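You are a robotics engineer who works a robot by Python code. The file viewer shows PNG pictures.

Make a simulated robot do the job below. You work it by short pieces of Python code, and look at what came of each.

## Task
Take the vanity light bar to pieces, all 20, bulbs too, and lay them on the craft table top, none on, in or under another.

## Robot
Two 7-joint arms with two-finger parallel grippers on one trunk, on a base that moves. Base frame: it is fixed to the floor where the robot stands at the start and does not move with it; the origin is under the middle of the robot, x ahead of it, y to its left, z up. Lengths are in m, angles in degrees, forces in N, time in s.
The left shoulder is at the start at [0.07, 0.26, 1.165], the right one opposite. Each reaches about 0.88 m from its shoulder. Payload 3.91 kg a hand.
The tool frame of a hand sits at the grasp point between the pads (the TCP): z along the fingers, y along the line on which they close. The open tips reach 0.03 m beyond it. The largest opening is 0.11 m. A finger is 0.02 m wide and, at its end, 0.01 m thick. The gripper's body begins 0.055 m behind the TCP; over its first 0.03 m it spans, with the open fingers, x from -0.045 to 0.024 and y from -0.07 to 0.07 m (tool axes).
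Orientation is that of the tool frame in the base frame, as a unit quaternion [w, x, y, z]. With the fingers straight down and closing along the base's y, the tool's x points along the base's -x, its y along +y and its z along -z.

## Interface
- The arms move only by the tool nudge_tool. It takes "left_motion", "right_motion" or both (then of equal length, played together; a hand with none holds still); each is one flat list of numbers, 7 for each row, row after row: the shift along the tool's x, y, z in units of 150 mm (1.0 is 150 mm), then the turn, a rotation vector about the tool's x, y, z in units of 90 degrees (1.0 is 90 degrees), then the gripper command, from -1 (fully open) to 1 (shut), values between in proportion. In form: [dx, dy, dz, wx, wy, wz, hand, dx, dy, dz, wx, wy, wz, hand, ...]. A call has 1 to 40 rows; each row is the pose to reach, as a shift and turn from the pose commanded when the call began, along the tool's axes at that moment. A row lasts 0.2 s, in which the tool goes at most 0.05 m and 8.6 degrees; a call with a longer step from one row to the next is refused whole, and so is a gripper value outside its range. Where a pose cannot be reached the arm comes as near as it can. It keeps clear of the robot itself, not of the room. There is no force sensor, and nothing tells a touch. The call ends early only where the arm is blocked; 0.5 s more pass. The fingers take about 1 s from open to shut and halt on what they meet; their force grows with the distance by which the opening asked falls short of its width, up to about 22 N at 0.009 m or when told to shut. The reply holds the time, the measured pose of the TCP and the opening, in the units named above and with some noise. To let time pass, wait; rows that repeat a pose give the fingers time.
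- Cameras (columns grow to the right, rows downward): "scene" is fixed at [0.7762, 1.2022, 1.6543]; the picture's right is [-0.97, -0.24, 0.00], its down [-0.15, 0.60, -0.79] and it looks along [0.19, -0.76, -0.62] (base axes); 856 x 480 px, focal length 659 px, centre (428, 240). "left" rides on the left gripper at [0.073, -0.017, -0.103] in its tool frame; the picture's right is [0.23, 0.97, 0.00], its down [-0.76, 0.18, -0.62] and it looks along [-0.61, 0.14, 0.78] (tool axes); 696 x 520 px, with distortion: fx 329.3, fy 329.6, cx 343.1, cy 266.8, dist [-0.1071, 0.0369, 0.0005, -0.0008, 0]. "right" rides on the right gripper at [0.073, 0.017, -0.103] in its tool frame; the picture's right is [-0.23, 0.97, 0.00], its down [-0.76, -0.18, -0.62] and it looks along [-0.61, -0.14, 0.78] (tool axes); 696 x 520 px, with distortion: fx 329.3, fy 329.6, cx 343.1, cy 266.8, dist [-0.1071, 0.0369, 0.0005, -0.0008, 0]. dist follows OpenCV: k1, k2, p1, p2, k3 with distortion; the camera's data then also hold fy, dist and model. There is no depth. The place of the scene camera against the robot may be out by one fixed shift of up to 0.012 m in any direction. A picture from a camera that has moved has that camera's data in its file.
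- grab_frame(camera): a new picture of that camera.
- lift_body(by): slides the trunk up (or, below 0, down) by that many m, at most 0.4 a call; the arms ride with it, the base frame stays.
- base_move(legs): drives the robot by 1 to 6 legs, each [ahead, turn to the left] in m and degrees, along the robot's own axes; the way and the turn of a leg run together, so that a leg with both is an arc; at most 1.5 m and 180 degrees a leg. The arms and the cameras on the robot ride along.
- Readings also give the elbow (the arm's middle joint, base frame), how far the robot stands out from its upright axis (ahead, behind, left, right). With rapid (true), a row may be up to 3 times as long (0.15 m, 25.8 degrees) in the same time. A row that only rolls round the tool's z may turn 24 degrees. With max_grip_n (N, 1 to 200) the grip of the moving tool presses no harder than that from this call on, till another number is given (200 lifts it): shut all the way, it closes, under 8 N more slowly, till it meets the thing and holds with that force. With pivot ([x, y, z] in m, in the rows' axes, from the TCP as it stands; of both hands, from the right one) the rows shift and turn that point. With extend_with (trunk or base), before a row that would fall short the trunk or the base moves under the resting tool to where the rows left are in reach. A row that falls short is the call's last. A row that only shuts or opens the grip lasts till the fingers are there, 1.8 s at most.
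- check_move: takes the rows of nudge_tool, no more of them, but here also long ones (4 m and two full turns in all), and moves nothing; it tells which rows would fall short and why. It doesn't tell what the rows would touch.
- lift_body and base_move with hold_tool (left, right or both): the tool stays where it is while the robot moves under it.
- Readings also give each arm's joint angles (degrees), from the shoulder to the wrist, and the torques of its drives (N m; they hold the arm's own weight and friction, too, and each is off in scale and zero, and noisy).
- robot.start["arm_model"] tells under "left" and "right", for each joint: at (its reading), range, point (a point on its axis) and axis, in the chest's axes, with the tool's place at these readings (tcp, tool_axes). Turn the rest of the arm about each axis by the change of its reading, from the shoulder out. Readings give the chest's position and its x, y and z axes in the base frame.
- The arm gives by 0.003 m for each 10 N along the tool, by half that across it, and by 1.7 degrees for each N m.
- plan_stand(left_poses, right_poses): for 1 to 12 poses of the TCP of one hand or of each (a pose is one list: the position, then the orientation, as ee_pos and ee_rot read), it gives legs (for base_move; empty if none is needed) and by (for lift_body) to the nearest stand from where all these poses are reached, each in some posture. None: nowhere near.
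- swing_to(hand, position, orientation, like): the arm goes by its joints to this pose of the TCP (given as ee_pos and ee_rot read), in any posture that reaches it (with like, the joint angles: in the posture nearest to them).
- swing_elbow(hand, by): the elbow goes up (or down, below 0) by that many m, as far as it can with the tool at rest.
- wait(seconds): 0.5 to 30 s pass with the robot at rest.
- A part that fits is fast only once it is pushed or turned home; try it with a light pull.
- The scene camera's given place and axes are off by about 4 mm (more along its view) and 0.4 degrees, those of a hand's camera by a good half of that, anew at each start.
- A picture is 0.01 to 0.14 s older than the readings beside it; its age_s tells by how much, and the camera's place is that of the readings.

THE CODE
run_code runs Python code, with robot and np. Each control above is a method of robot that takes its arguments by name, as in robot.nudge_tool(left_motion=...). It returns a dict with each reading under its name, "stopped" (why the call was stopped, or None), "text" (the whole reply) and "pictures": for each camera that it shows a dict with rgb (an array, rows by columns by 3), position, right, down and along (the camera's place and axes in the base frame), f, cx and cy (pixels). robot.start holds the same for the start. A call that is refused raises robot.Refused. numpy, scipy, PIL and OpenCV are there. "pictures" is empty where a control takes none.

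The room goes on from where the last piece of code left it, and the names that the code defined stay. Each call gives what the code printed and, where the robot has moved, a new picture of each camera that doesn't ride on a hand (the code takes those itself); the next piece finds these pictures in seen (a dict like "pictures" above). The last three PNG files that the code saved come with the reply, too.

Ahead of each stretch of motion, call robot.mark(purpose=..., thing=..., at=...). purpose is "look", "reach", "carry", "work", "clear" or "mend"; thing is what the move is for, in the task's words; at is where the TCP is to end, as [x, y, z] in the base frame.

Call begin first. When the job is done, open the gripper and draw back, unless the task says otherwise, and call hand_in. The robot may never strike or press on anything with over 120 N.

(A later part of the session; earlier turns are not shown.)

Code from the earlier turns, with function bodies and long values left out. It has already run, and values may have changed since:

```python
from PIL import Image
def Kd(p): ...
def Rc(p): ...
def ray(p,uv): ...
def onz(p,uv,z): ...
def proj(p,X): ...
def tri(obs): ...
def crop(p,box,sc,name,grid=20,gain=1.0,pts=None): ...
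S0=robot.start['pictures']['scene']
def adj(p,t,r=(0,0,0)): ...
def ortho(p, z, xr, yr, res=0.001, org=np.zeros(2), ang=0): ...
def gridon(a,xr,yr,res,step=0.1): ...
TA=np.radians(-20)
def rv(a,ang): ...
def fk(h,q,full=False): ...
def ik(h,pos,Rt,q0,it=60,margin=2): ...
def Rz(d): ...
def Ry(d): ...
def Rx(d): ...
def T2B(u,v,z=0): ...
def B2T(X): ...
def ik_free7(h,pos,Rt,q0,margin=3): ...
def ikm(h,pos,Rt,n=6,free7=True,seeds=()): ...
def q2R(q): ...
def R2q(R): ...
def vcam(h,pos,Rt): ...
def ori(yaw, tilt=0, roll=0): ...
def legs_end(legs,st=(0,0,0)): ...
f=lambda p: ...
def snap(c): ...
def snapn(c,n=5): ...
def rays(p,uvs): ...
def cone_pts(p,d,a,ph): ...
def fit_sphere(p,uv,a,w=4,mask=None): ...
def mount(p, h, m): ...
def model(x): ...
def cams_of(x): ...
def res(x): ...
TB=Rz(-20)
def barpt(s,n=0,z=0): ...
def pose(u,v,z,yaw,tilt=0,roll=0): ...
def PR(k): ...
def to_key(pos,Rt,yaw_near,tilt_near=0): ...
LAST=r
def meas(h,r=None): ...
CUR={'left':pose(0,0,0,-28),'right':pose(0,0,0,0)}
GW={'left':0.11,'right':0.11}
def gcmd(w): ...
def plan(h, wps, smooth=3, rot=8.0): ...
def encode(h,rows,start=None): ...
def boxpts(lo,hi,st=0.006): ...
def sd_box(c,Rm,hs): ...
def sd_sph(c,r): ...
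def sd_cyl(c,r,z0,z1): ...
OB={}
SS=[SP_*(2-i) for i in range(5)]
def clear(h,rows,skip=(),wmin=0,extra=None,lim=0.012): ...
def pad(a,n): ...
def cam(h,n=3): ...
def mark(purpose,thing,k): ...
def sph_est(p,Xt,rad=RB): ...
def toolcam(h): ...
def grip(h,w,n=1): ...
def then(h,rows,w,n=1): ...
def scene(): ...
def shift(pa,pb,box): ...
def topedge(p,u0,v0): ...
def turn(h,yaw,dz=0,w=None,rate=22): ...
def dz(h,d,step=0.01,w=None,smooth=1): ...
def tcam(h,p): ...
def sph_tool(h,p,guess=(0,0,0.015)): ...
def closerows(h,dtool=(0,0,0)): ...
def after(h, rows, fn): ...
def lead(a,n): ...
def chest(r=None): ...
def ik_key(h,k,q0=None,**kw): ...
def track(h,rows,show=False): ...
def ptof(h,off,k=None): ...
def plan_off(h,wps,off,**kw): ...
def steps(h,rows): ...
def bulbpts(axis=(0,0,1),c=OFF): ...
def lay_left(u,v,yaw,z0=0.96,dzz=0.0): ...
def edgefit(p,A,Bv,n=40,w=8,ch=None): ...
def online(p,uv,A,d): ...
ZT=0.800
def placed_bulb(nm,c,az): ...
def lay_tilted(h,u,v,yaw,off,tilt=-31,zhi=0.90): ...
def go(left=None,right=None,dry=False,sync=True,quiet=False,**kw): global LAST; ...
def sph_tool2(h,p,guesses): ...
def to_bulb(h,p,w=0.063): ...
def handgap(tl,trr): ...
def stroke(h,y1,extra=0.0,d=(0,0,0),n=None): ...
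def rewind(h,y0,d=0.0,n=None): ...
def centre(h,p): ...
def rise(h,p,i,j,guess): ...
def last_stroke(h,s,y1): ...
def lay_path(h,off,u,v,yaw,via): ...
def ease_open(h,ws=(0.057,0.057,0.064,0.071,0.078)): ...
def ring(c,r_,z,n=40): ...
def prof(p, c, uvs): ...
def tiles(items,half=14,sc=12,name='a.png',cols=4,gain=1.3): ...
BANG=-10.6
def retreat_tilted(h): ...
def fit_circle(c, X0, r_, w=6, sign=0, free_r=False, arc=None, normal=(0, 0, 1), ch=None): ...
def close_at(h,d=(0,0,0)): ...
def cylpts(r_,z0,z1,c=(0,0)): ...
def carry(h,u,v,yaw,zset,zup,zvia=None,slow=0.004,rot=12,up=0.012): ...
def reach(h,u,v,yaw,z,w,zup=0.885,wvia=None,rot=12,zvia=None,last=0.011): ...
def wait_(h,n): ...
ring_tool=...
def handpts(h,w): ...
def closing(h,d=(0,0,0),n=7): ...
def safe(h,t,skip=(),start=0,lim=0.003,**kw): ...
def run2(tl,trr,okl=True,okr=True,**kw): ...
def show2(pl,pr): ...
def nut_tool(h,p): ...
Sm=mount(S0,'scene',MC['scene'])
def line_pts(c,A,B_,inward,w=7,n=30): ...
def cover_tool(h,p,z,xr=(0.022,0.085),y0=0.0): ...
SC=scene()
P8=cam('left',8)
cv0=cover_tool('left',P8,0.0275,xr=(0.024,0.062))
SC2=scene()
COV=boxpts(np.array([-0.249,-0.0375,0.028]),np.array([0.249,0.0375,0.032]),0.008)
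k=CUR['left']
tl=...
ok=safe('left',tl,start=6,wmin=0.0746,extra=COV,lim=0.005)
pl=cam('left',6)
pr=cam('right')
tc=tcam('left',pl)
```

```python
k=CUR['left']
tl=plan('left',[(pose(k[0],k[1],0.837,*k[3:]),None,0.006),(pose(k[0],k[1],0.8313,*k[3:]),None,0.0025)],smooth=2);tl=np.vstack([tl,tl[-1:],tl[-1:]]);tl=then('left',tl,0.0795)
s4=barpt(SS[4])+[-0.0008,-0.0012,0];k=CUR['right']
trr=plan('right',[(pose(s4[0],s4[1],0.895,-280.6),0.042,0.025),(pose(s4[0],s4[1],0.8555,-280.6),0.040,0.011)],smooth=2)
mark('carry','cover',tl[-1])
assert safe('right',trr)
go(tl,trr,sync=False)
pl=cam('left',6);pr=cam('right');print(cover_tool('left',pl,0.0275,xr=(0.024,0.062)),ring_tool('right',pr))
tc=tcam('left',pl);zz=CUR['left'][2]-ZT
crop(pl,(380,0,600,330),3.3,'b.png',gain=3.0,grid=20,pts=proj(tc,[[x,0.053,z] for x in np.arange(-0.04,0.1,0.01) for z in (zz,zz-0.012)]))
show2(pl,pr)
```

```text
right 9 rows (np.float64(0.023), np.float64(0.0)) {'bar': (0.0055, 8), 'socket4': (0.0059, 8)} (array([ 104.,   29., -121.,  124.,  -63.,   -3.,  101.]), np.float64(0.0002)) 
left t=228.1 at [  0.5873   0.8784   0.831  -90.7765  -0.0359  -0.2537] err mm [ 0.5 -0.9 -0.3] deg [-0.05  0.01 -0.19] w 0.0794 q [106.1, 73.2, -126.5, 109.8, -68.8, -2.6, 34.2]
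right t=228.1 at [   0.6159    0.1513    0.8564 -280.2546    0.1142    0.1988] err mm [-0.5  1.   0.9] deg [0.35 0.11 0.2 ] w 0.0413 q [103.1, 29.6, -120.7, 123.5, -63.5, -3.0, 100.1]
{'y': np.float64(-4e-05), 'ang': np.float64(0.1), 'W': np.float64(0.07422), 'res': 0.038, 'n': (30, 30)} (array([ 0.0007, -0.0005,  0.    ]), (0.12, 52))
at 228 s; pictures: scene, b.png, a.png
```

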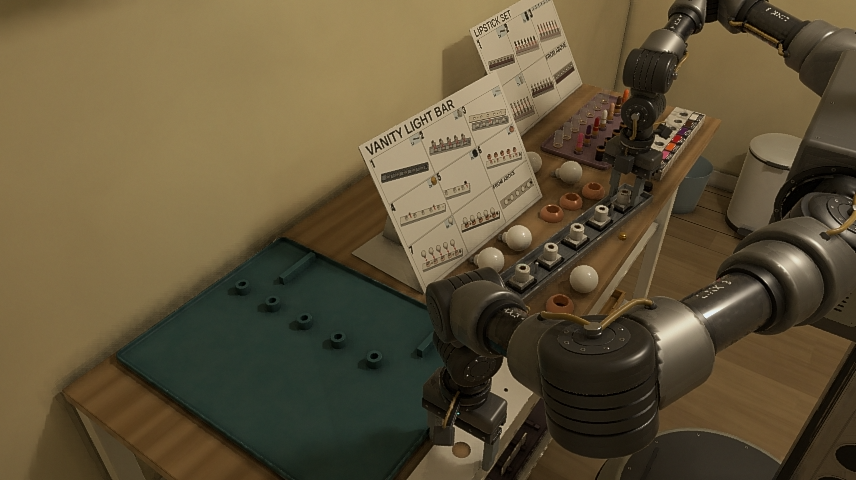

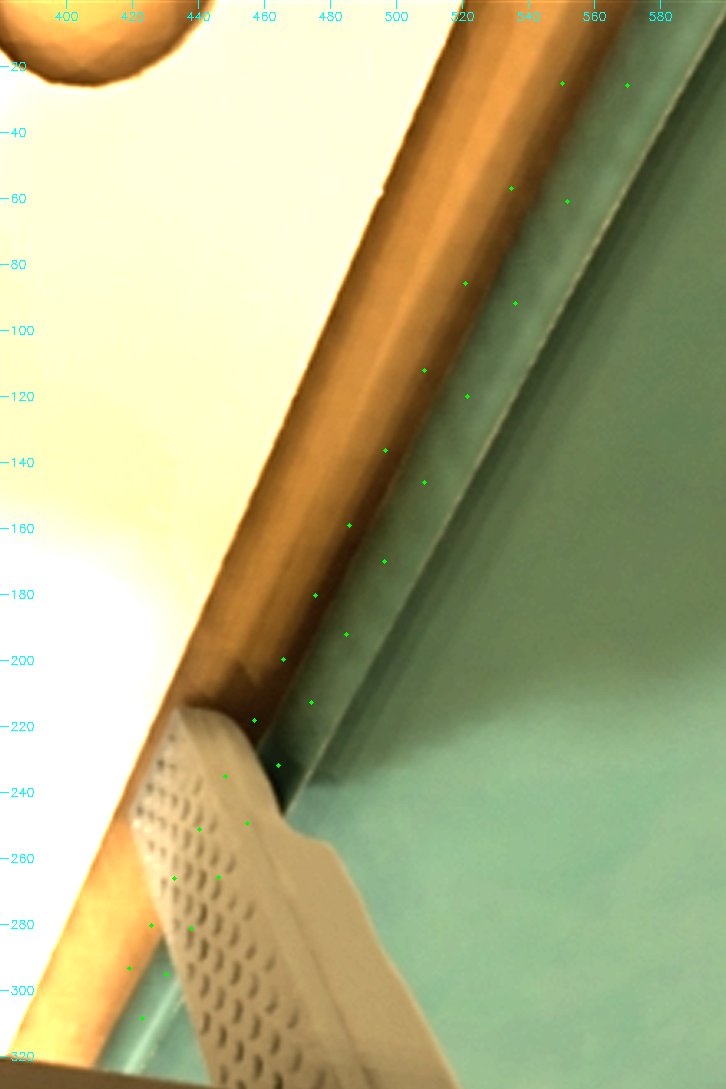

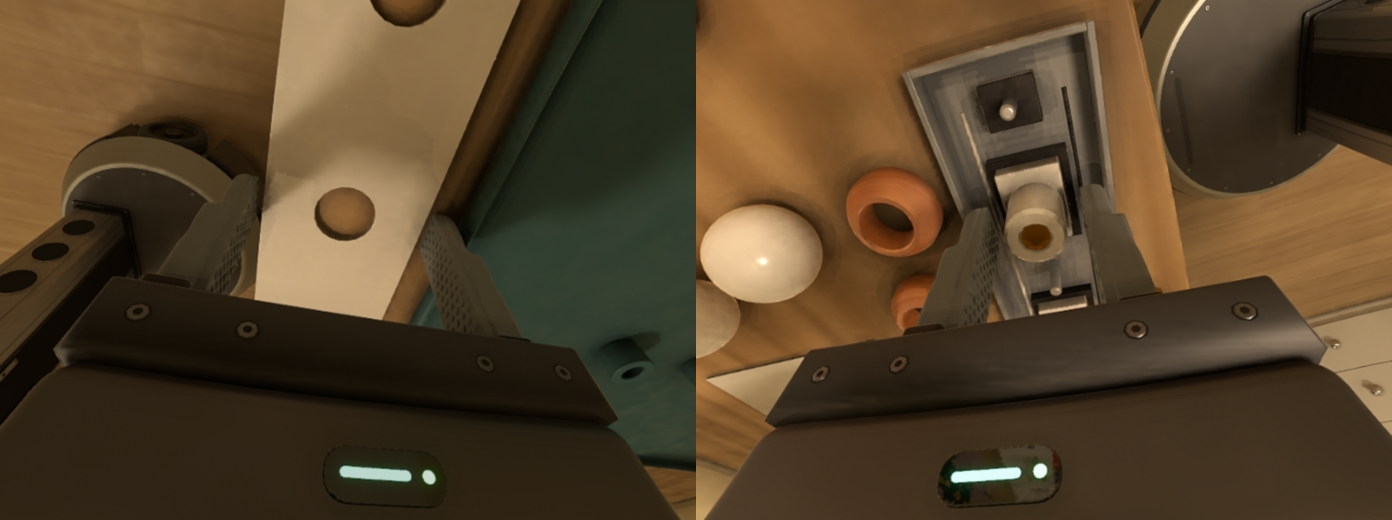

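```python
SC=scene();print('tray shift px',shift(S0,SC,(228,278,290,315)),shift(S0,SC,(110,335,150,375)),shift(S0,SC,(325,328,392,372)))
print(B2T(onz(Sm,(305,321),0.815))-B2T(onz(Sm,np.array([305,321])+shift(S0,SC,(228,278,320,335))[0],0.815)))
OB['tray']=sd_box([0.9095,0.860,ZT+0.006],Rz(-0.75),[0.2685,0.205,0.007])
piv=np.array([0,-0.0397,0.030]);c=ptof('left',piv);k=CUR['left'];print(c)
ey=Rz(k[3])@[0,1,0];cz=c+[0,0,0.0006]
tl=plan_off('left',[(pose(*cz,k[3],k[4],13),None,'4'),(pose(*cz,k[3],k[4],13),None,'1'),(pose(*(cz+ey*0.0147),k[3],k[4],13),None,0.004),(pose(*(cz+ey*0.0147),k[3],k[4],13),None,'1')],piv,smooth=2)
print(steps('left',tl),clear('left',tl[5:],lim=0.01),track('left',tl))
c0_,g0_=CUR['left'].copy(),GW['left'];CUR['left']=tl[5][:6].copy();print(clear('left',tl[6:],lim=0.01));CUR['left']=c0_
go(tl,dry=True)
```

```text
tray shift px (array([-1.02, -0.78], dtype=float32), 0.977) (array([-0.64, -0.58], dtype=float32), 0.866) (array([-1.38, -0.79], dtype=float32), 0.982)
[-0.0029  0.0002  0.    ]
[0.547  0.8798 0.8013]
(np.float64(0.004), np.float64(3.2)) {'table': (0.0019, 4), 'tray': (0.0047, 0)} (array([ 107.,   81., -125.,  117.,  -62.,  -13.,   32.]), np.float64(0.0001))
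{'table': (0.0019, 3), 'tray': (0.0071, 4)}
12 rows; every row is in reach
at 228 s; pictures: scene
```

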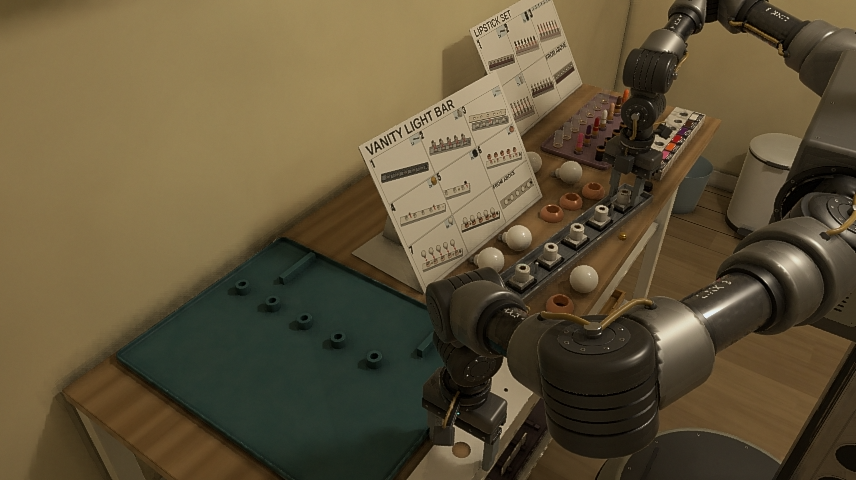

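```python
mark('work','cover',tl[-1])
trr=closing('right',ring_tool('right',pr)[0]*[0.5,1,1],n=8);trr=after('right',trr,lambda:dz('right',0.005,step=0.002))
pr0=pr;SC0=SC
go(tl,trr,sync=False,max_grip_n=16)
pl=cam('left',4);pr=cam('right');SC=scene();print(LAST['right_joint torques'])
print('tray',shift(SC0,SC,(325,328,392,372)),'pan',shift(SC0,SC,(560,215,600,255)))
Image.fromarray(pl['rgb']).save('a.png')
Image.fromarray(np.hstack([crop(p,(190,0,450,320),2.7,'a2.jpg',gain=1.4) for p in (pr0,pr)])).save('b.png')
Image.fromarray(np.hstack([crop(p,(570,165,670,245),7,'a2.jpg',gain=1.5) for p in (SC0,SC)])).save('c.png')
```

```text
left t=230.7 at [  0.593    0.8782   0.8396 -90.7217  -0.3561  13.2342] err mm [-0.6 -1.  -0.5] deg [ 0.   -0.31  0.23] w 0.0795 q [106.4, 81.7, -124.0, 117.2, -62.0, -13.2, 31.7]
right t=230.7 at [   0.6169    0.1514    0.8603 -280.2546    0.1142    0.1988] err mm [ 0.1  1.6 -0.2] deg [0.35 0.11 0.2 ] w 0.0261 q [103.6, 29.7, -120.4, 123.6, -63.8, -2.4, 100.1]
[20.04, 0.29, 4.13, 1.73, -0.58, 0.35, 0.06]
tray (array([-0.  , -0.01], dtype=float32), 0.999) pan (array([ 0.02, -0.  ], dtype=float32), 0.998)
at 231 s; pictures: scene, a.png, b.png, c.png
```

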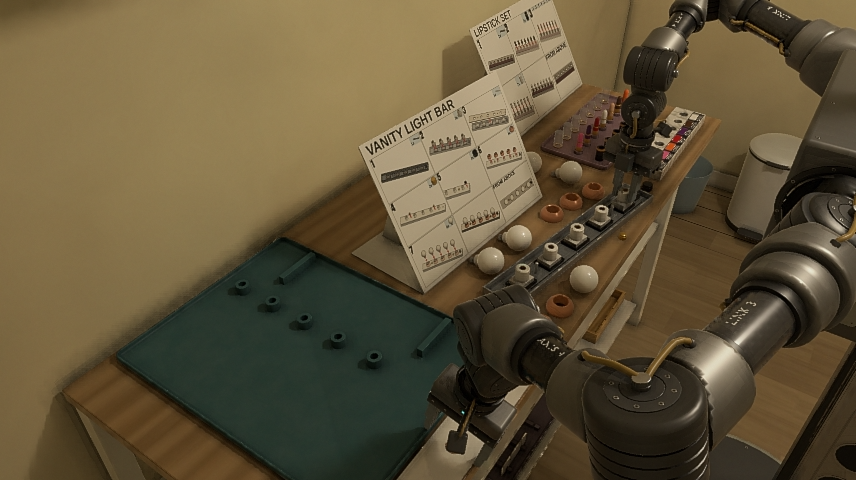

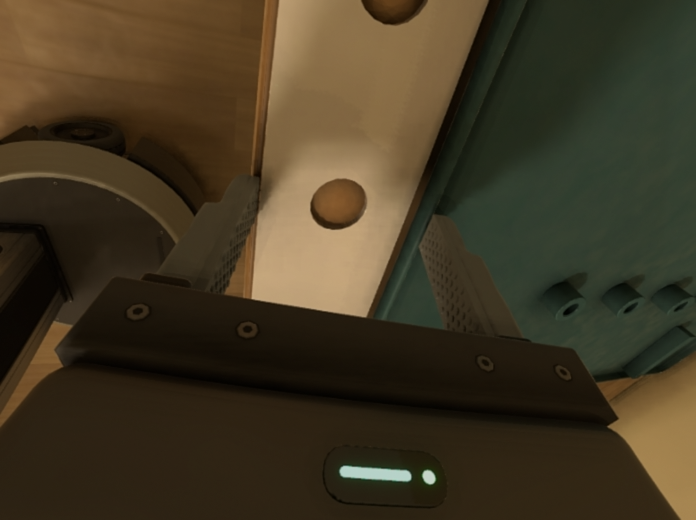

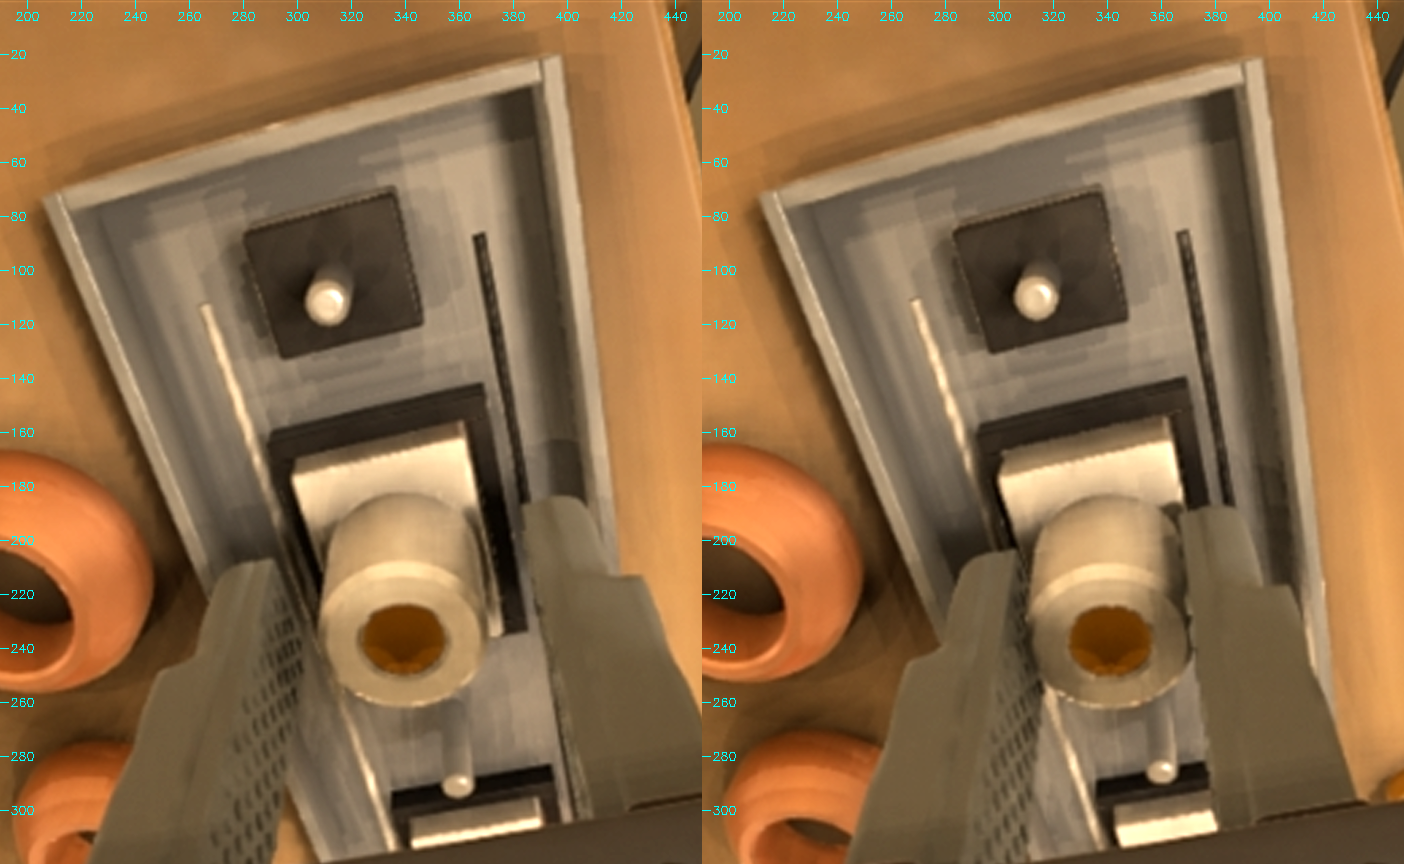

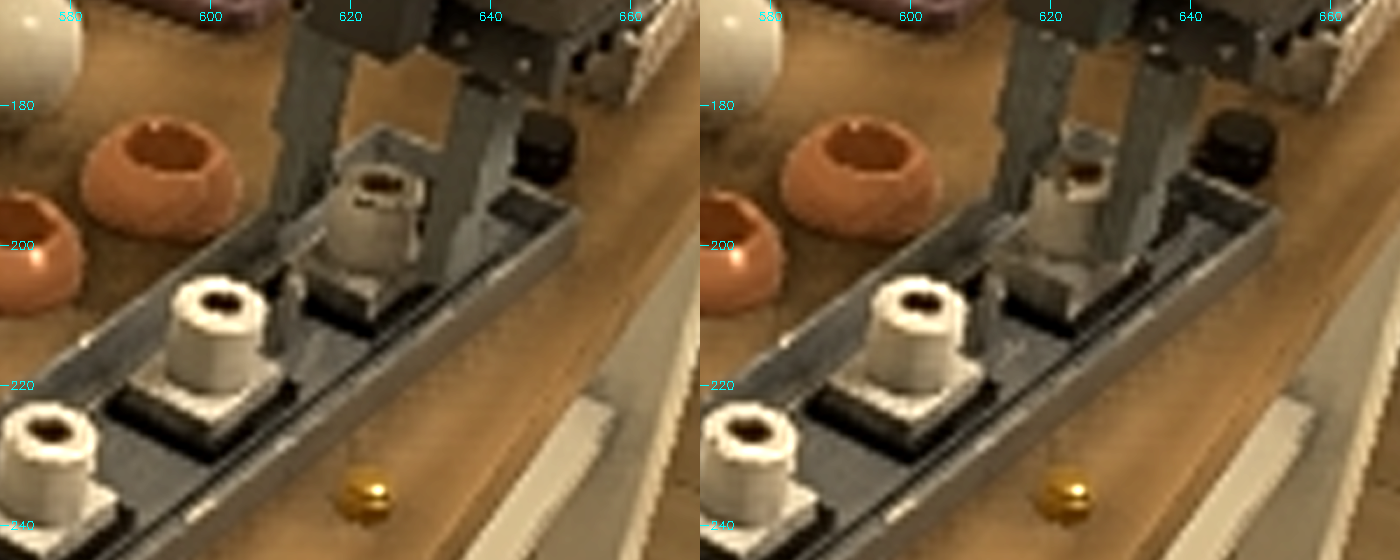

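```python
xr,yr=(0.53,0.69),(0.78,1.0)
Image.fromarray(np.clip(gridon(ortho(pl,ZT+0.002,xr,yr,0.00025,ang=TA),xr,yr,0.00025,0.02)*1.6,0,255).astype(np.uint8)).save('b.png')
OB['P_cover']=sd_box([0.5995,0.879,ZT+0.002],Rz(-0.8),[0.0375,0.249,0.002])
k=CUR['left'];s0=barpt(SS[0])+[-0.0012,0.0005,0]
tl=plan('left',[(pose(k[0]-0.003,k[1],k[2]+0.006,*k[3:]),None,0.005),(pose(k[0]-0.003,k[1]-0.01,0.885,k[3],0,6),None,0.02),(pose(0.64,0.66,0.905,-96,0,0),0.05,0.04),(pose(s0[0],s0[1]+0.01,0.897,-100.5),0.04,0.035),(pose(s0[0],s0[1],0.885,-100.5),0.04,0.014),(pose(s0[0],s0[1],0.8555,-100.5),0.04,0.011)],smooth=2)
del OB['socket4']
SOC=np.vstack([boxpts(np.array([-0.021,-0.016,0.036]),np.array([0.021,0.016,0.053]),0.006)])
k=CUR['right']
trr=plan('right',[(pose(k[0],k[1],0.90,k[3]),None,0.009),(pose(0.635,0.09,0.905,-276),None,0.025),(pose(0.652,0.043,0.89,-272),None,0.02),(pose(0.652,0.043,0.868,-272),None,0.012)],smooth=2)
mark('carry','socket 5',pose(0.652,0.043,0.85,0))
pl,pr=run2(tl,trr,safe('left',tl,start=2),safe('right',trr,start=5,wmin=0.027,extra=SOC))
print(ring_tool('left',pl));show2(pl,pr)
crop(pr,(270,130,410,280),6,'c.png',gain=1.5,grid=10)
```

```text
left 19 rows (np.float64(0.04), np.float64(3.1)) {'bar': (0.0055, 16), 'socket0': (0.0053, 14), 'P_cover': (0.0119, 0)} (array([  99.,   18., -113.,  105.,  -68.,    3.,   75.]), np.float64(0.0001)) 
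right 14 rows (np.float64(0.023), np.float64(1.7)) {'bar': (0.0114, 8), 'shaft': (0.0106, 1)} (array([ 107.,   44., -125.,  115.,  -64.,    2.,   70.]), np.float64(0.0001)) 
19 rows; every row is in reach
left t=234.9 at [   0.6801    0.5038    0.855  -100.4108    0.1563    0.0425] err mm [-1.7  0.3 -0.5] deg [0.09 0.16 0.04] w 0.0408 q [98.1, 18.3, -112.3, 105.1, -68.8, 2.5, 75.7]
right t=234.9 at [   0.6525    0.044     0.8685 -271.857    -0.1284   -0.1899] err mm [0.5 1.  0.5] deg [ 0.14 -0.13 -0.19] w 0.0261 q [107.9, 43.5, -125.4, 116.0, -64.1, 1.7, 70.4]
(array([0.0018, 0.001 , 0.    ]), (0.09, 48))
at 235 s; pictures: scene, b.png, a.png, c.png
```

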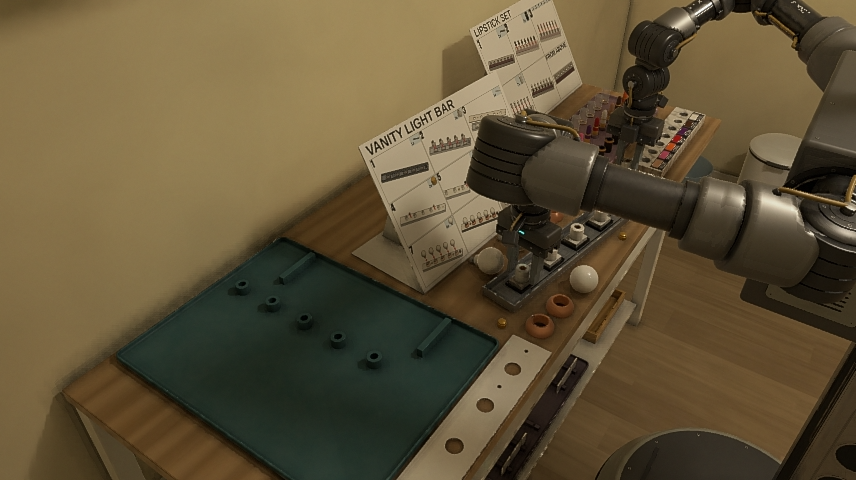

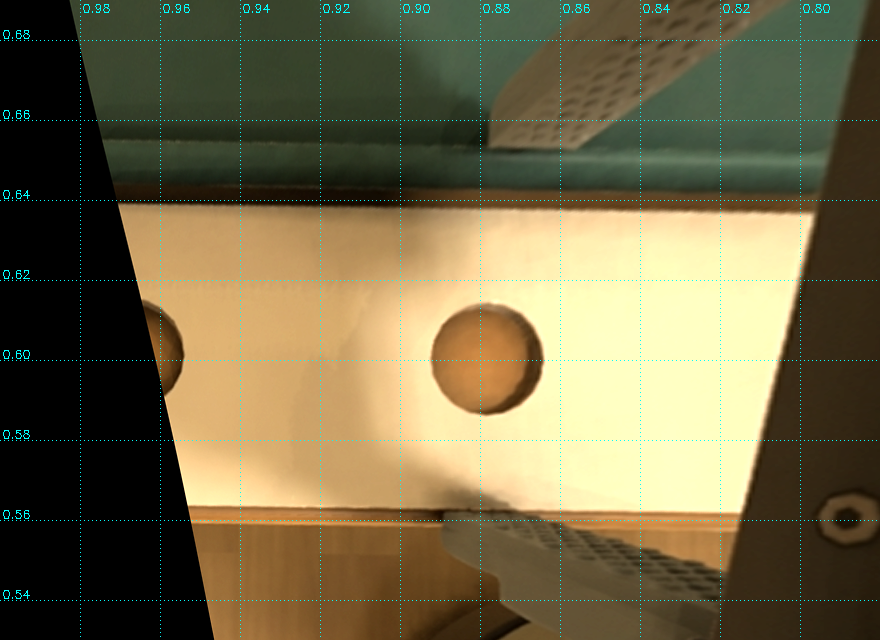

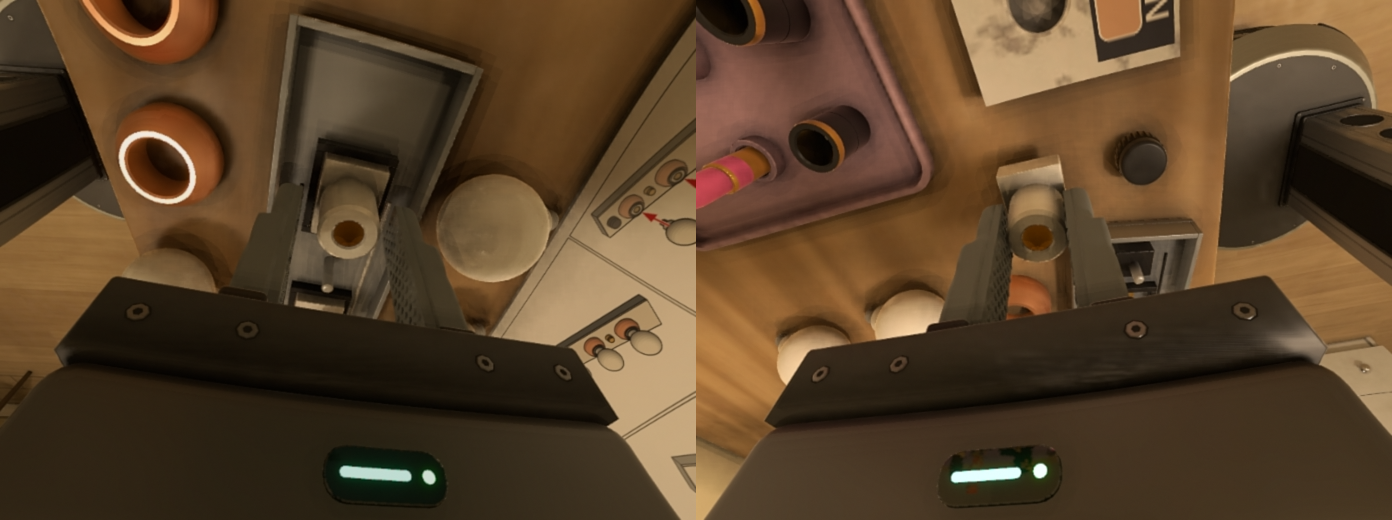

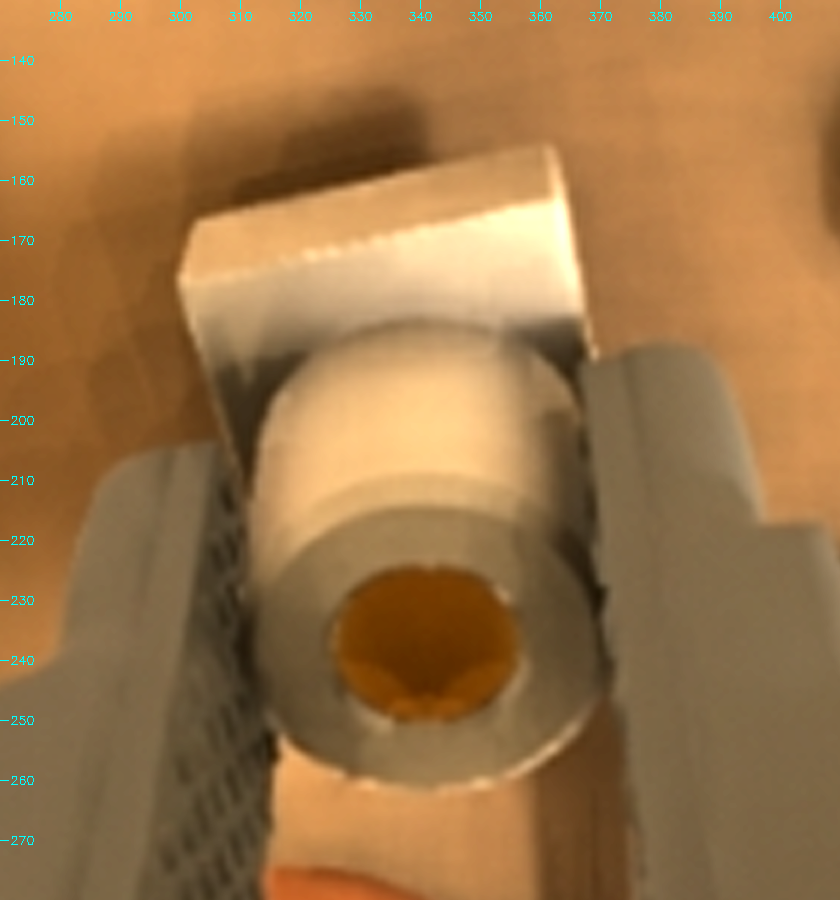

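```python
tc=tcam('right',pr)
for ztop in (0.0355,0.0365):
    T_=[onz(tc,uv,ztop) for uv in [(299.7,176.7),(363.2,162.3)]];print(T_)
    for t_,uv in zip(T_,[(302.8,166.5),(362.0,154.0)]):
        o,v=ray(tc,uv);s=(t_[:2]-o[:2])@v[:2]/(v[:2]@v[:2]);print('  bottom',o+s*v)
SC=scene();crop(SC,(600,135,680,200),12,'a.png',gain=1.6,grid=10,pts=proj(SC,[TB@(ptof('right',(x,y,z))) for x in(-0.02,0.02) for y in(-0.015,0.015) for z in (0.036,0.05)]))
print([B2T(onz(pr,uv,0.83)) for uv in [(289,105),(483,57)]],[B2T(onz(pr,uv,0.80)) for uv in [(281,88),(235,180)]])
```

```text
[array([ 0.021 , -0.0146,  0.0355]), array([0.0211, 0.0143, 0.0355])]
  bottom [ 0.0209 -0.0145  0.0479]
  bottom [0.0211 0.0143 0.0461]
[array([ 0.0207, -0.0148,  0.0365]), array([0.0207, 0.0143, 0.0365])]
  bottom [ 0.0206 -0.0147  0.0489]
  bottom [0.0207 0.0143 0.0472]
[array([ 0.6614, -0.0066,  0.83  ]), array([ 0.5838, -0.0048,  0.83  ])] [array([ 0.6684, -0.0103,  0.8   ]), array([0.7105, 0.0271, 0.8   ])]
at 235 s; pictures: a.png
```

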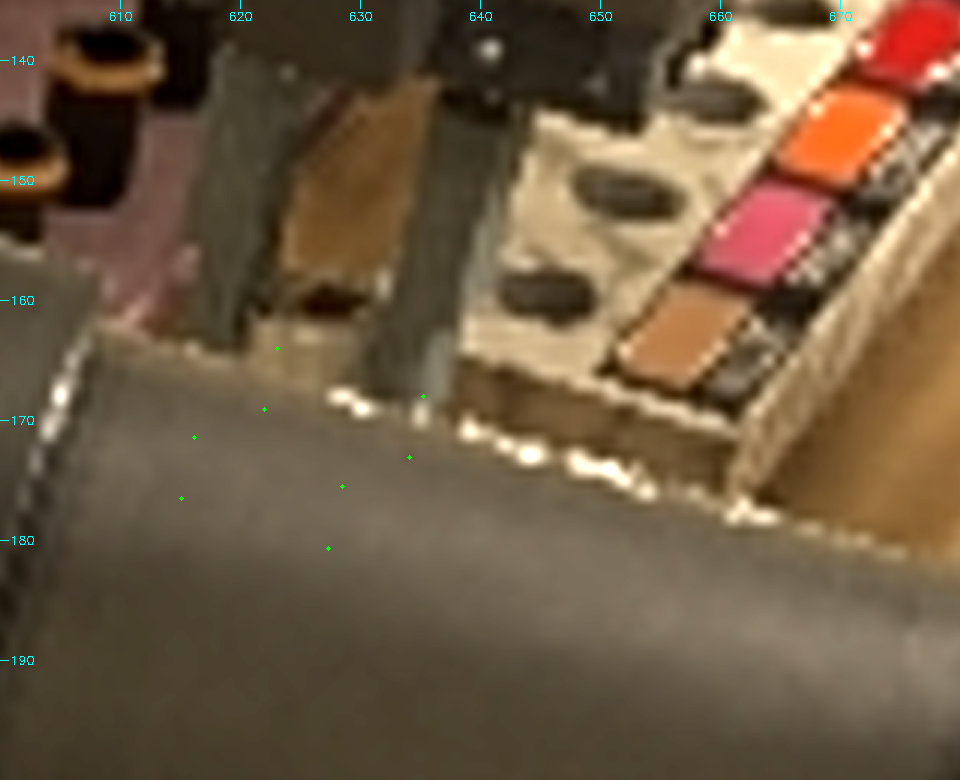

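```python
SOC=np.vstack([boxpts(np.array([-0.021,-0.015,0.036]),np.array([0.021,0.015,0.0475]),0.006)])
ZSS=0.8472
trr=plan('right',[(pose(0.652,0.038,0.854,-272),None,0.008),(pose(0.652,0.038,ZSS,-272),None,0.003)],smooth=2);trr=np.vstack([trr,trr[-1:],trr[-1:]])
tl=closing('left',ring_tool('left',pl)[0]*[0.6,1,1],n=8);tl=after('left',tl,lambda:dz('left',0.008,step=0.003))
pl0=pl;SC0=SC;pr0=pr
okr=safe('right',trr,wmin=0.027,extra=SOC)
trr=then('right',trr,0.038)
pl,pr=run2(tl,trr,True,okr,max_grip_n=16)
SC=scene();print('pan',shift(SC0,SC,(495,298,530,316)))
print('socket after release',fit_circle(tcam('right',pr0),(0.001,0,0.012),0.0063,sign=1,ch=(0,0,1),free_r=True),fit_circle(tcam('right',pr),(0.001,0,0.012),0.0063,sign=1,ch=(0,0,1),free_r=True))
Image.fromarray(np.hstack([crop(p,(240,0,480,320),2.1,'a2.jpg',gain=1.5) for p in (pl0,pl,pr)])).save('a.png')
```

```text
right 9 rows (np.float64(0.006), np.float64(0.0)) {'table': (-0.0003, 8), 'bar': (0.0118, 0)} (array([ 105.,   44., -126.,  114.,  -62.,   -0.,   68.]), np.float64(0.0001)) 
12 rows; every row is in reach
left t=237.4 at [   0.683     0.505     0.8639 -100.4108    0.1563    0.0425] err mm [0.  0.7 0.4] deg [0.09 0.16 0.04] w 0.0258 q [99.1, 18.6, -111.7, 105.5, -69.5, 3.5, 75.8]
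right t=237.4 at [   0.6512    0.0391    0.8482 -271.8568   -0.0642   -0.095 ] err mm [-0.8  1.1  1. ] deg [ 0.14 -0.06 -0.09] w 0.0381 q [104.0, 44.7, -123.6, 114.5, -64.6, -0.5, 68.4]
pan (array([-0.01, -0.04], dtype=float32), 0.992)
socket after release (array([ 0.0002, -0.0006,  0.012 ]), 0.0066, 0.14, 72) (array([-0.0012, -0.0011,  0.012 ]), 0.0068, 0.11, 71)
at 237 s; pictures: scene, a.png
```

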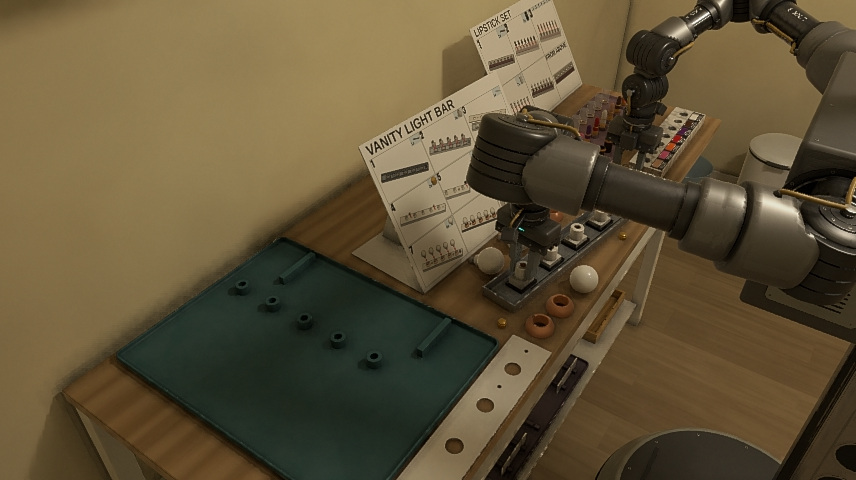

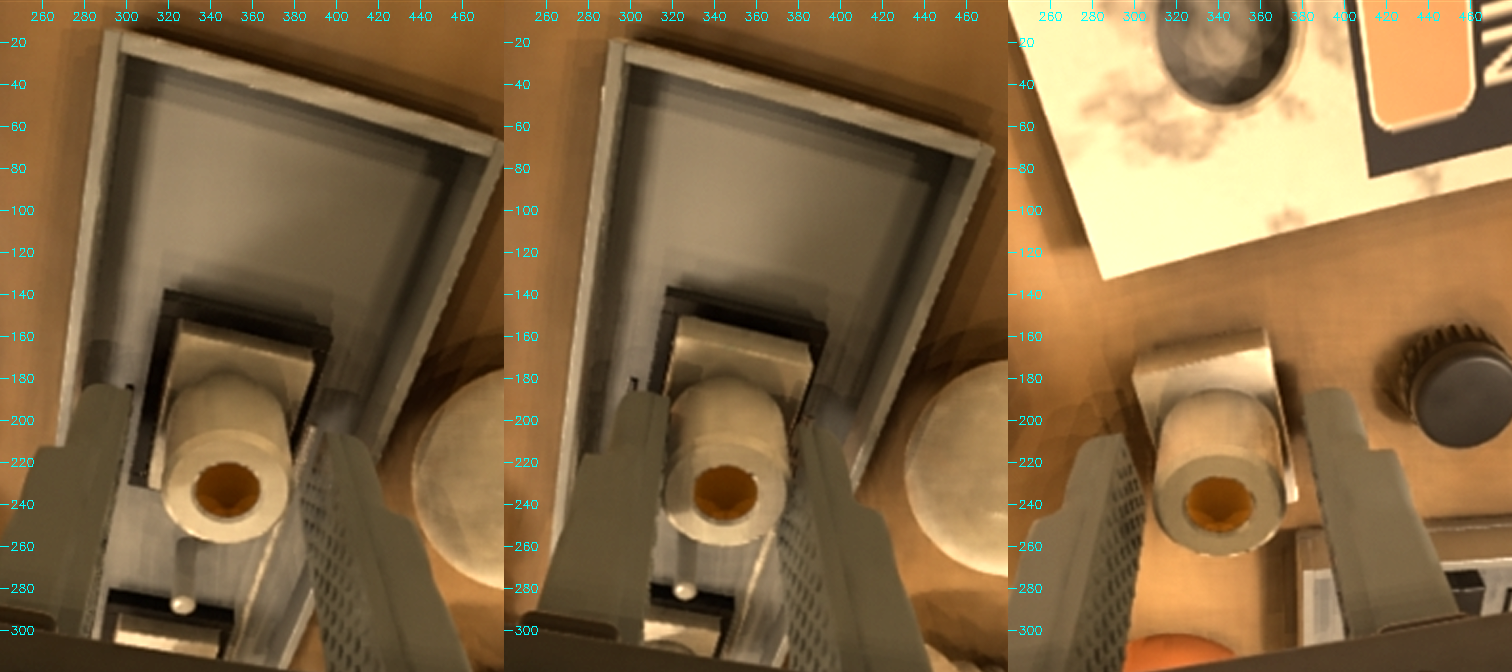

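```python
ZSS=0.8490
SOC=np.vstack([boxpts(np.array([-0.021,-0.015,0.036]),np.array([0.021,0.015,0.049]),0.006)])
def placed_socket(nm,u,v,yaw):
    f1=sd_box([u,v,ZT+0.0065],Rz(yaw),[0.021,0.015,0.0065]);f2=sd_cyl([u,v],0.0135,ZT,ZT+0.038);OB[nm]=lambda P:np.minimum(f1(P),f2(P))
placed_socket('P_s4',0.652,0.038,-272);del OB['socket0']
for i in (1,2,3):
    f1=sd_box(barpt(SS[i],0,0.813),Rz(BANG),[0.015,0.021,0.0065]);f2=sd_cyl(barpt(SS[i]),0.0135,0.81,0.8445);OB['socket%d'%i]=(lambda f1,f2:lambda P:np.minimum(f1(P),f2(P)))(f1,f2)
def carry_s(h,u,v,yaw,zup=0.888):
    t=carry(h,u,v,yaw,ZSS,zup,up=0.008,slow=0.0035);return t
tl=carry_s('left',0.716,0.617,-93);okl=safe('left',tl,start=4,wmin=0.027,extra=SOC);tl=then('left',tl,0.038)
s3=barpt(SS[3])+[-0.0008,-0.0012,0]
trr=reach('right',s3[0],s3[1],-280.6,0.8555,0.04,zup=0.895)
mark('carry','socket 1',tl[-1]);pl0=pl
pl,pr=run2(tl,trr,okl,safe('right',trr))
print(ring_tool('right',pr));show2(pl,pr)
print('socket after release',fit_circle(tcam('left',pl0),(0.001,0,0.012),0.0066,sign=1,ch=(0,0,1)),fit_circle(tcam('left',pl),(0.001,0,0.012),0.0066,sign=1,ch=(0,0,1)))
```

```text
left 14 rows (np.float64(0.029), np.float64(1.8)) {'table': (-0.0, 9)} (array([  99.,   32., -116.,  101.,  -68.,    4.,   65.]), np.float64(0.0002)) 
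right 15 rows (np.float64(0.028), np.float64(1.2)) {'bar': (0.0055, 14), 'socket3': (0.0059, 12), 'P_s4': (0.0056, 1)} (array([ 101.,   17., -115.,  115.,  -66.,    0.,  107.]), np.float64(0.0001)) 
15 rows; every row is in reach
left t=241.0 at [  0.7155   0.616    0.8495 -92.7467  -0.1908   0.1269] err mm [-0.5 -1.   0.5] deg [ 0.25 -0.19  0.13] w 0.0379 q [101.3, 30.6, -119.6, 101.3, -65.1, 4.8, 66.7]
right t=241.0 at [   0.6329    0.2382    0.8566 -280.4108    0.0144    0.2558] err mm [0.  0.1 1.1] deg [0.19 0.01 0.26] w 0.0392 q [100.9, 16.7, -115.1, 115.8, -65.7, 0.4, 106.9]
(array([-0.0009, -0.0012,  0.    ]), (0.13, 50))
socket after release (array([0.0007, 0.0002, 0.012 ]), 0.0066, 0.09, 62) (array([0.0009, 0.0006, 0.012 ]), 0.0066, 0.09, 69)
at 241 s; pictures: scene, a.png
```

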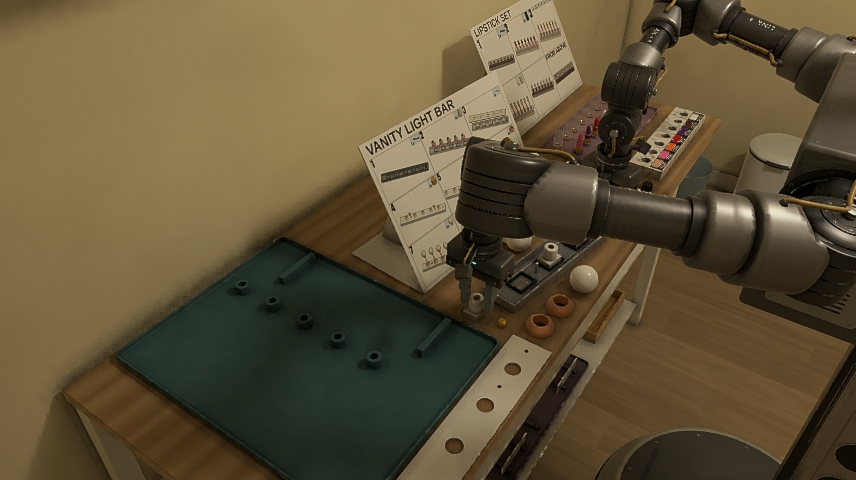

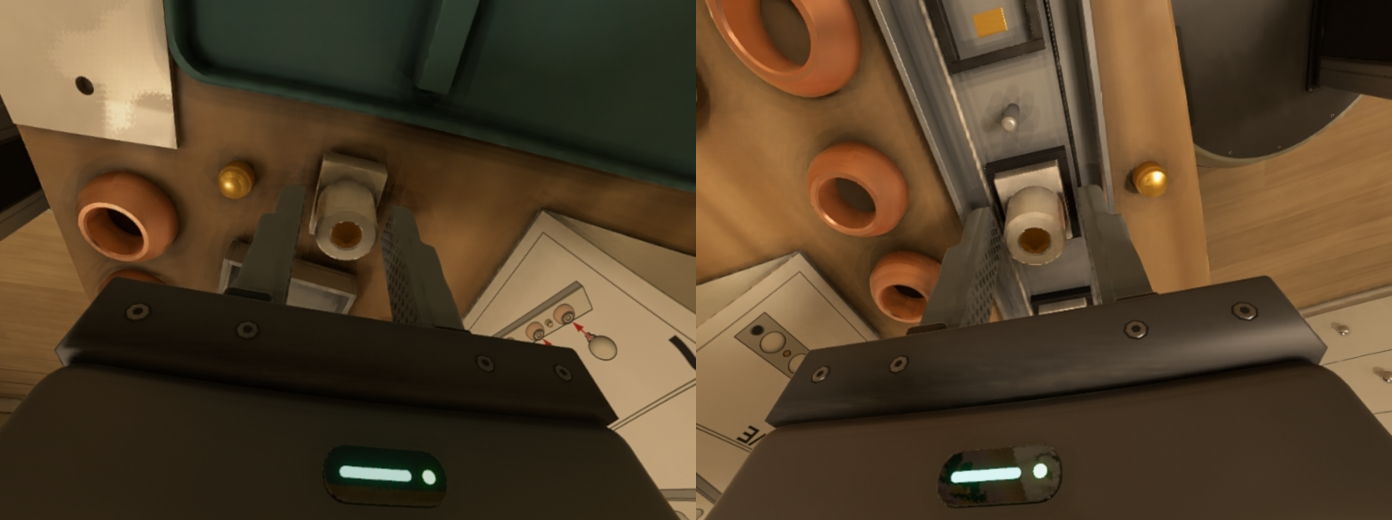

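```python
placed_socket('P_s0',0.716,0.617,-93)
s1=barpt(SS[1])+[-0.0003,0.0012,0]
tl=reach('left',s1[0],s1[1],-100.5,0.8555,0.04,zup=0.897,zvia=0.905)
trr=closing('right',ring_tool('right',pr)[0]*[0.6,1,1],n=8);trr=after('right',trr,lambda:dz('right',0.008,step=0.003))
mark('reach','socket 2',tl[-1]);pr0=pr
pl,pr=run2(tl,trr,safe('left',tl),True,max_grip_n=16)
print(ring_tool('left',pl))
Image.fromarray(np.hstack([crop(p,(240,0,480,320),2.1,'a2.jpg',gain=1.5) for p in (pl,pr0,pr)])).save('a.png')
```

```text
left 15 rows (np.float64(0.029), np.float64(1.1)) {'bar': (0.0055, 14), 'socket1': (0.006, 12), 'P_s0': (0.0056, 1)} (array([  99.,    5., -113.,  101.,  -67.,    5.,   85.]), np.float64(0.0002)) 
15 rows; every row is in reach
left t=244.3 at [   0.6649    0.417     0.8559 -100.4107   -0.2558    0.0144] err mm [-1.4  0.7  0.4] deg [ 0.09 -0.26  0.01] w 0.04 q [98.9, 5.0, -113.0, 100.4, -66.8, 4.8, 84.4]
right t=244.3 at [   0.635     0.2379    0.863  -280.4108    0.0144    0.2558] err mm [ 0.9 -0.5 -0.5] deg [0.19 0.01 0.26] w 0.0262 q [101.3, 16.9, -114.8, 115.7, -66.0, 0.9, 106.7]
(array([0.0005, 0.0004, 0.    ]), (0.07, 38))
at 244 s; pictures: scene, a.png
```

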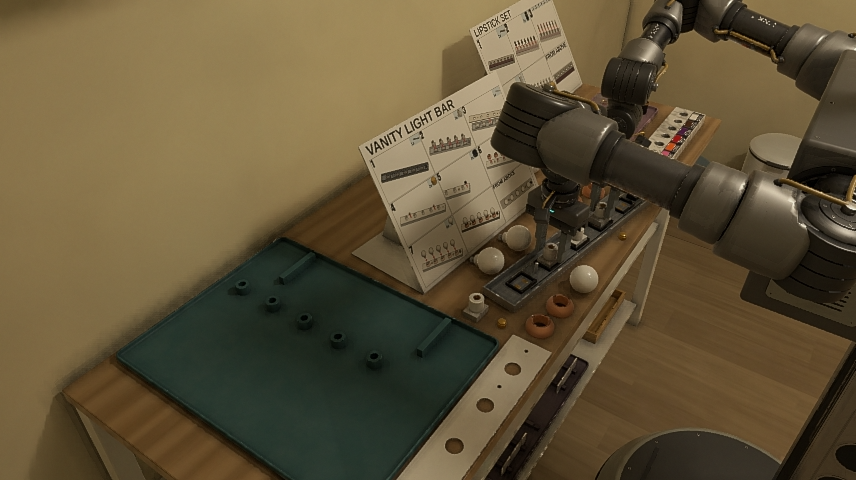

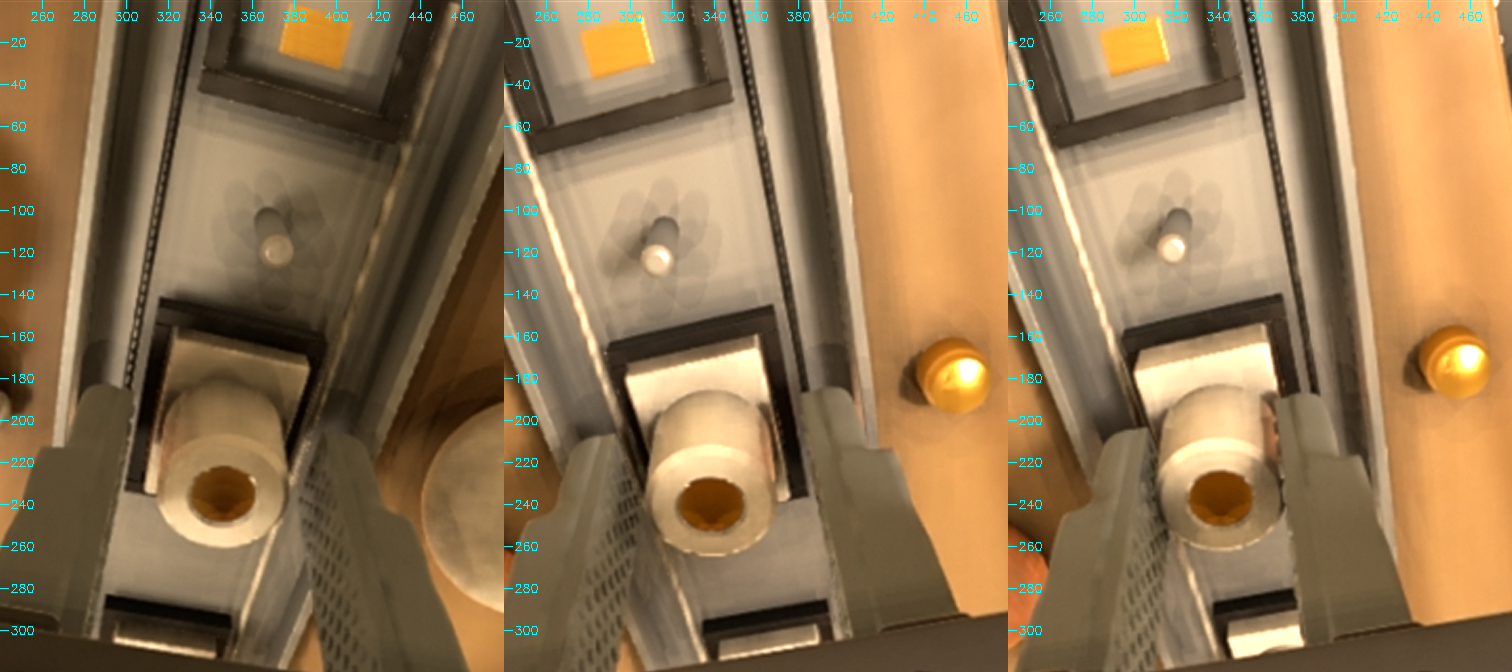

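```python
del OB['socket1'],OB['socket3']
tl=closing('left',ring_tool('left',pl)[0]*[0.6,1,1],n=8);tl=after('left',tl,lambda:dz('left',0.008,step=0.003))
pl0=pl;SC0=scene()
mark('work','socket 2',tl[-1])
go(tl,sync=False,max_grip_n=16)
pl=cam('left');SC=scene();e=shift(SC0,SC,(495,298,530,316));print('pan',e)
assert abs(e[0][1])<0.25 and 0.024<LAST['left_grip_width']<0.028
tl=carry_s('left',0.772,0.580,-96,zup=0.912);okl=safe('left',tl,start=4,wmin=0.027,extra=SOC);tl=then('left',tl,0.038)
trr=carry_s('right',0.742,0.334,-278,zup=0.892);trr=np.vstack([wait_('right',3),trr]);okr=safe('right',trr,start=7,wmin=0.027,extra=SOC);trr=then('right',trr,0.038)
mark('carry','sockets 2 and 4',tl[-1])
pl,pr=run2(tl,trr,okl,okr)
show2(pl,pr)
```

```text
left t=247.7 at [   0.6664    0.4172    0.8637 -100.4107   -0.2558    0.0144] err mm [-0.3  0.7  0.2] deg [ 0.09 -0.26  0.01] w 0.0261 q [99.7, 5.2, -112.4, 100.8, -67.4, 5.6, 84.5]
pan (array([-0.02,  0.01], dtype=float32), 0.998)
left 21 rows (np.float64(0.03), np.float64(0.7)) {'table': (-0.0, 16)} (array([ 100.,   21., -120.,   85.,  -64.,   11.,   58.]), np.float64(0.0002)) 
right 19 rows (np.float64(0.029), np.float64(0.5)) {'table': (-0.0, 11)} (array([  98.,   -1., -118.,   78.,  -64.,   14.,   88.]), np.float64(0.0001)) 
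22 rows; every row is in reach
left t=252.6 at [  0.7726   0.5799   0.8488 -95.8313  -0.158   -0.0362] err mm [ 0.6 -0.1 -0.2] deg [ 0.17 -0.16 -0.04] w 0.0382 q [100.0, 21.1, -120.3, 85.1, -64.3, 11.3, 58.5]
right t=252.6 at [   0.7417    0.3341    0.8493 -277.8957   -0.        0.    ] err mm [-0.3  0.1  0.3] deg [ 0.1 -0.   0. ] w 0.0383 q [98.4, -0.9, -117.0, 78.5, -64.8, 13.4, 88.1]
at 253 s; pictures: scene, a.png
```

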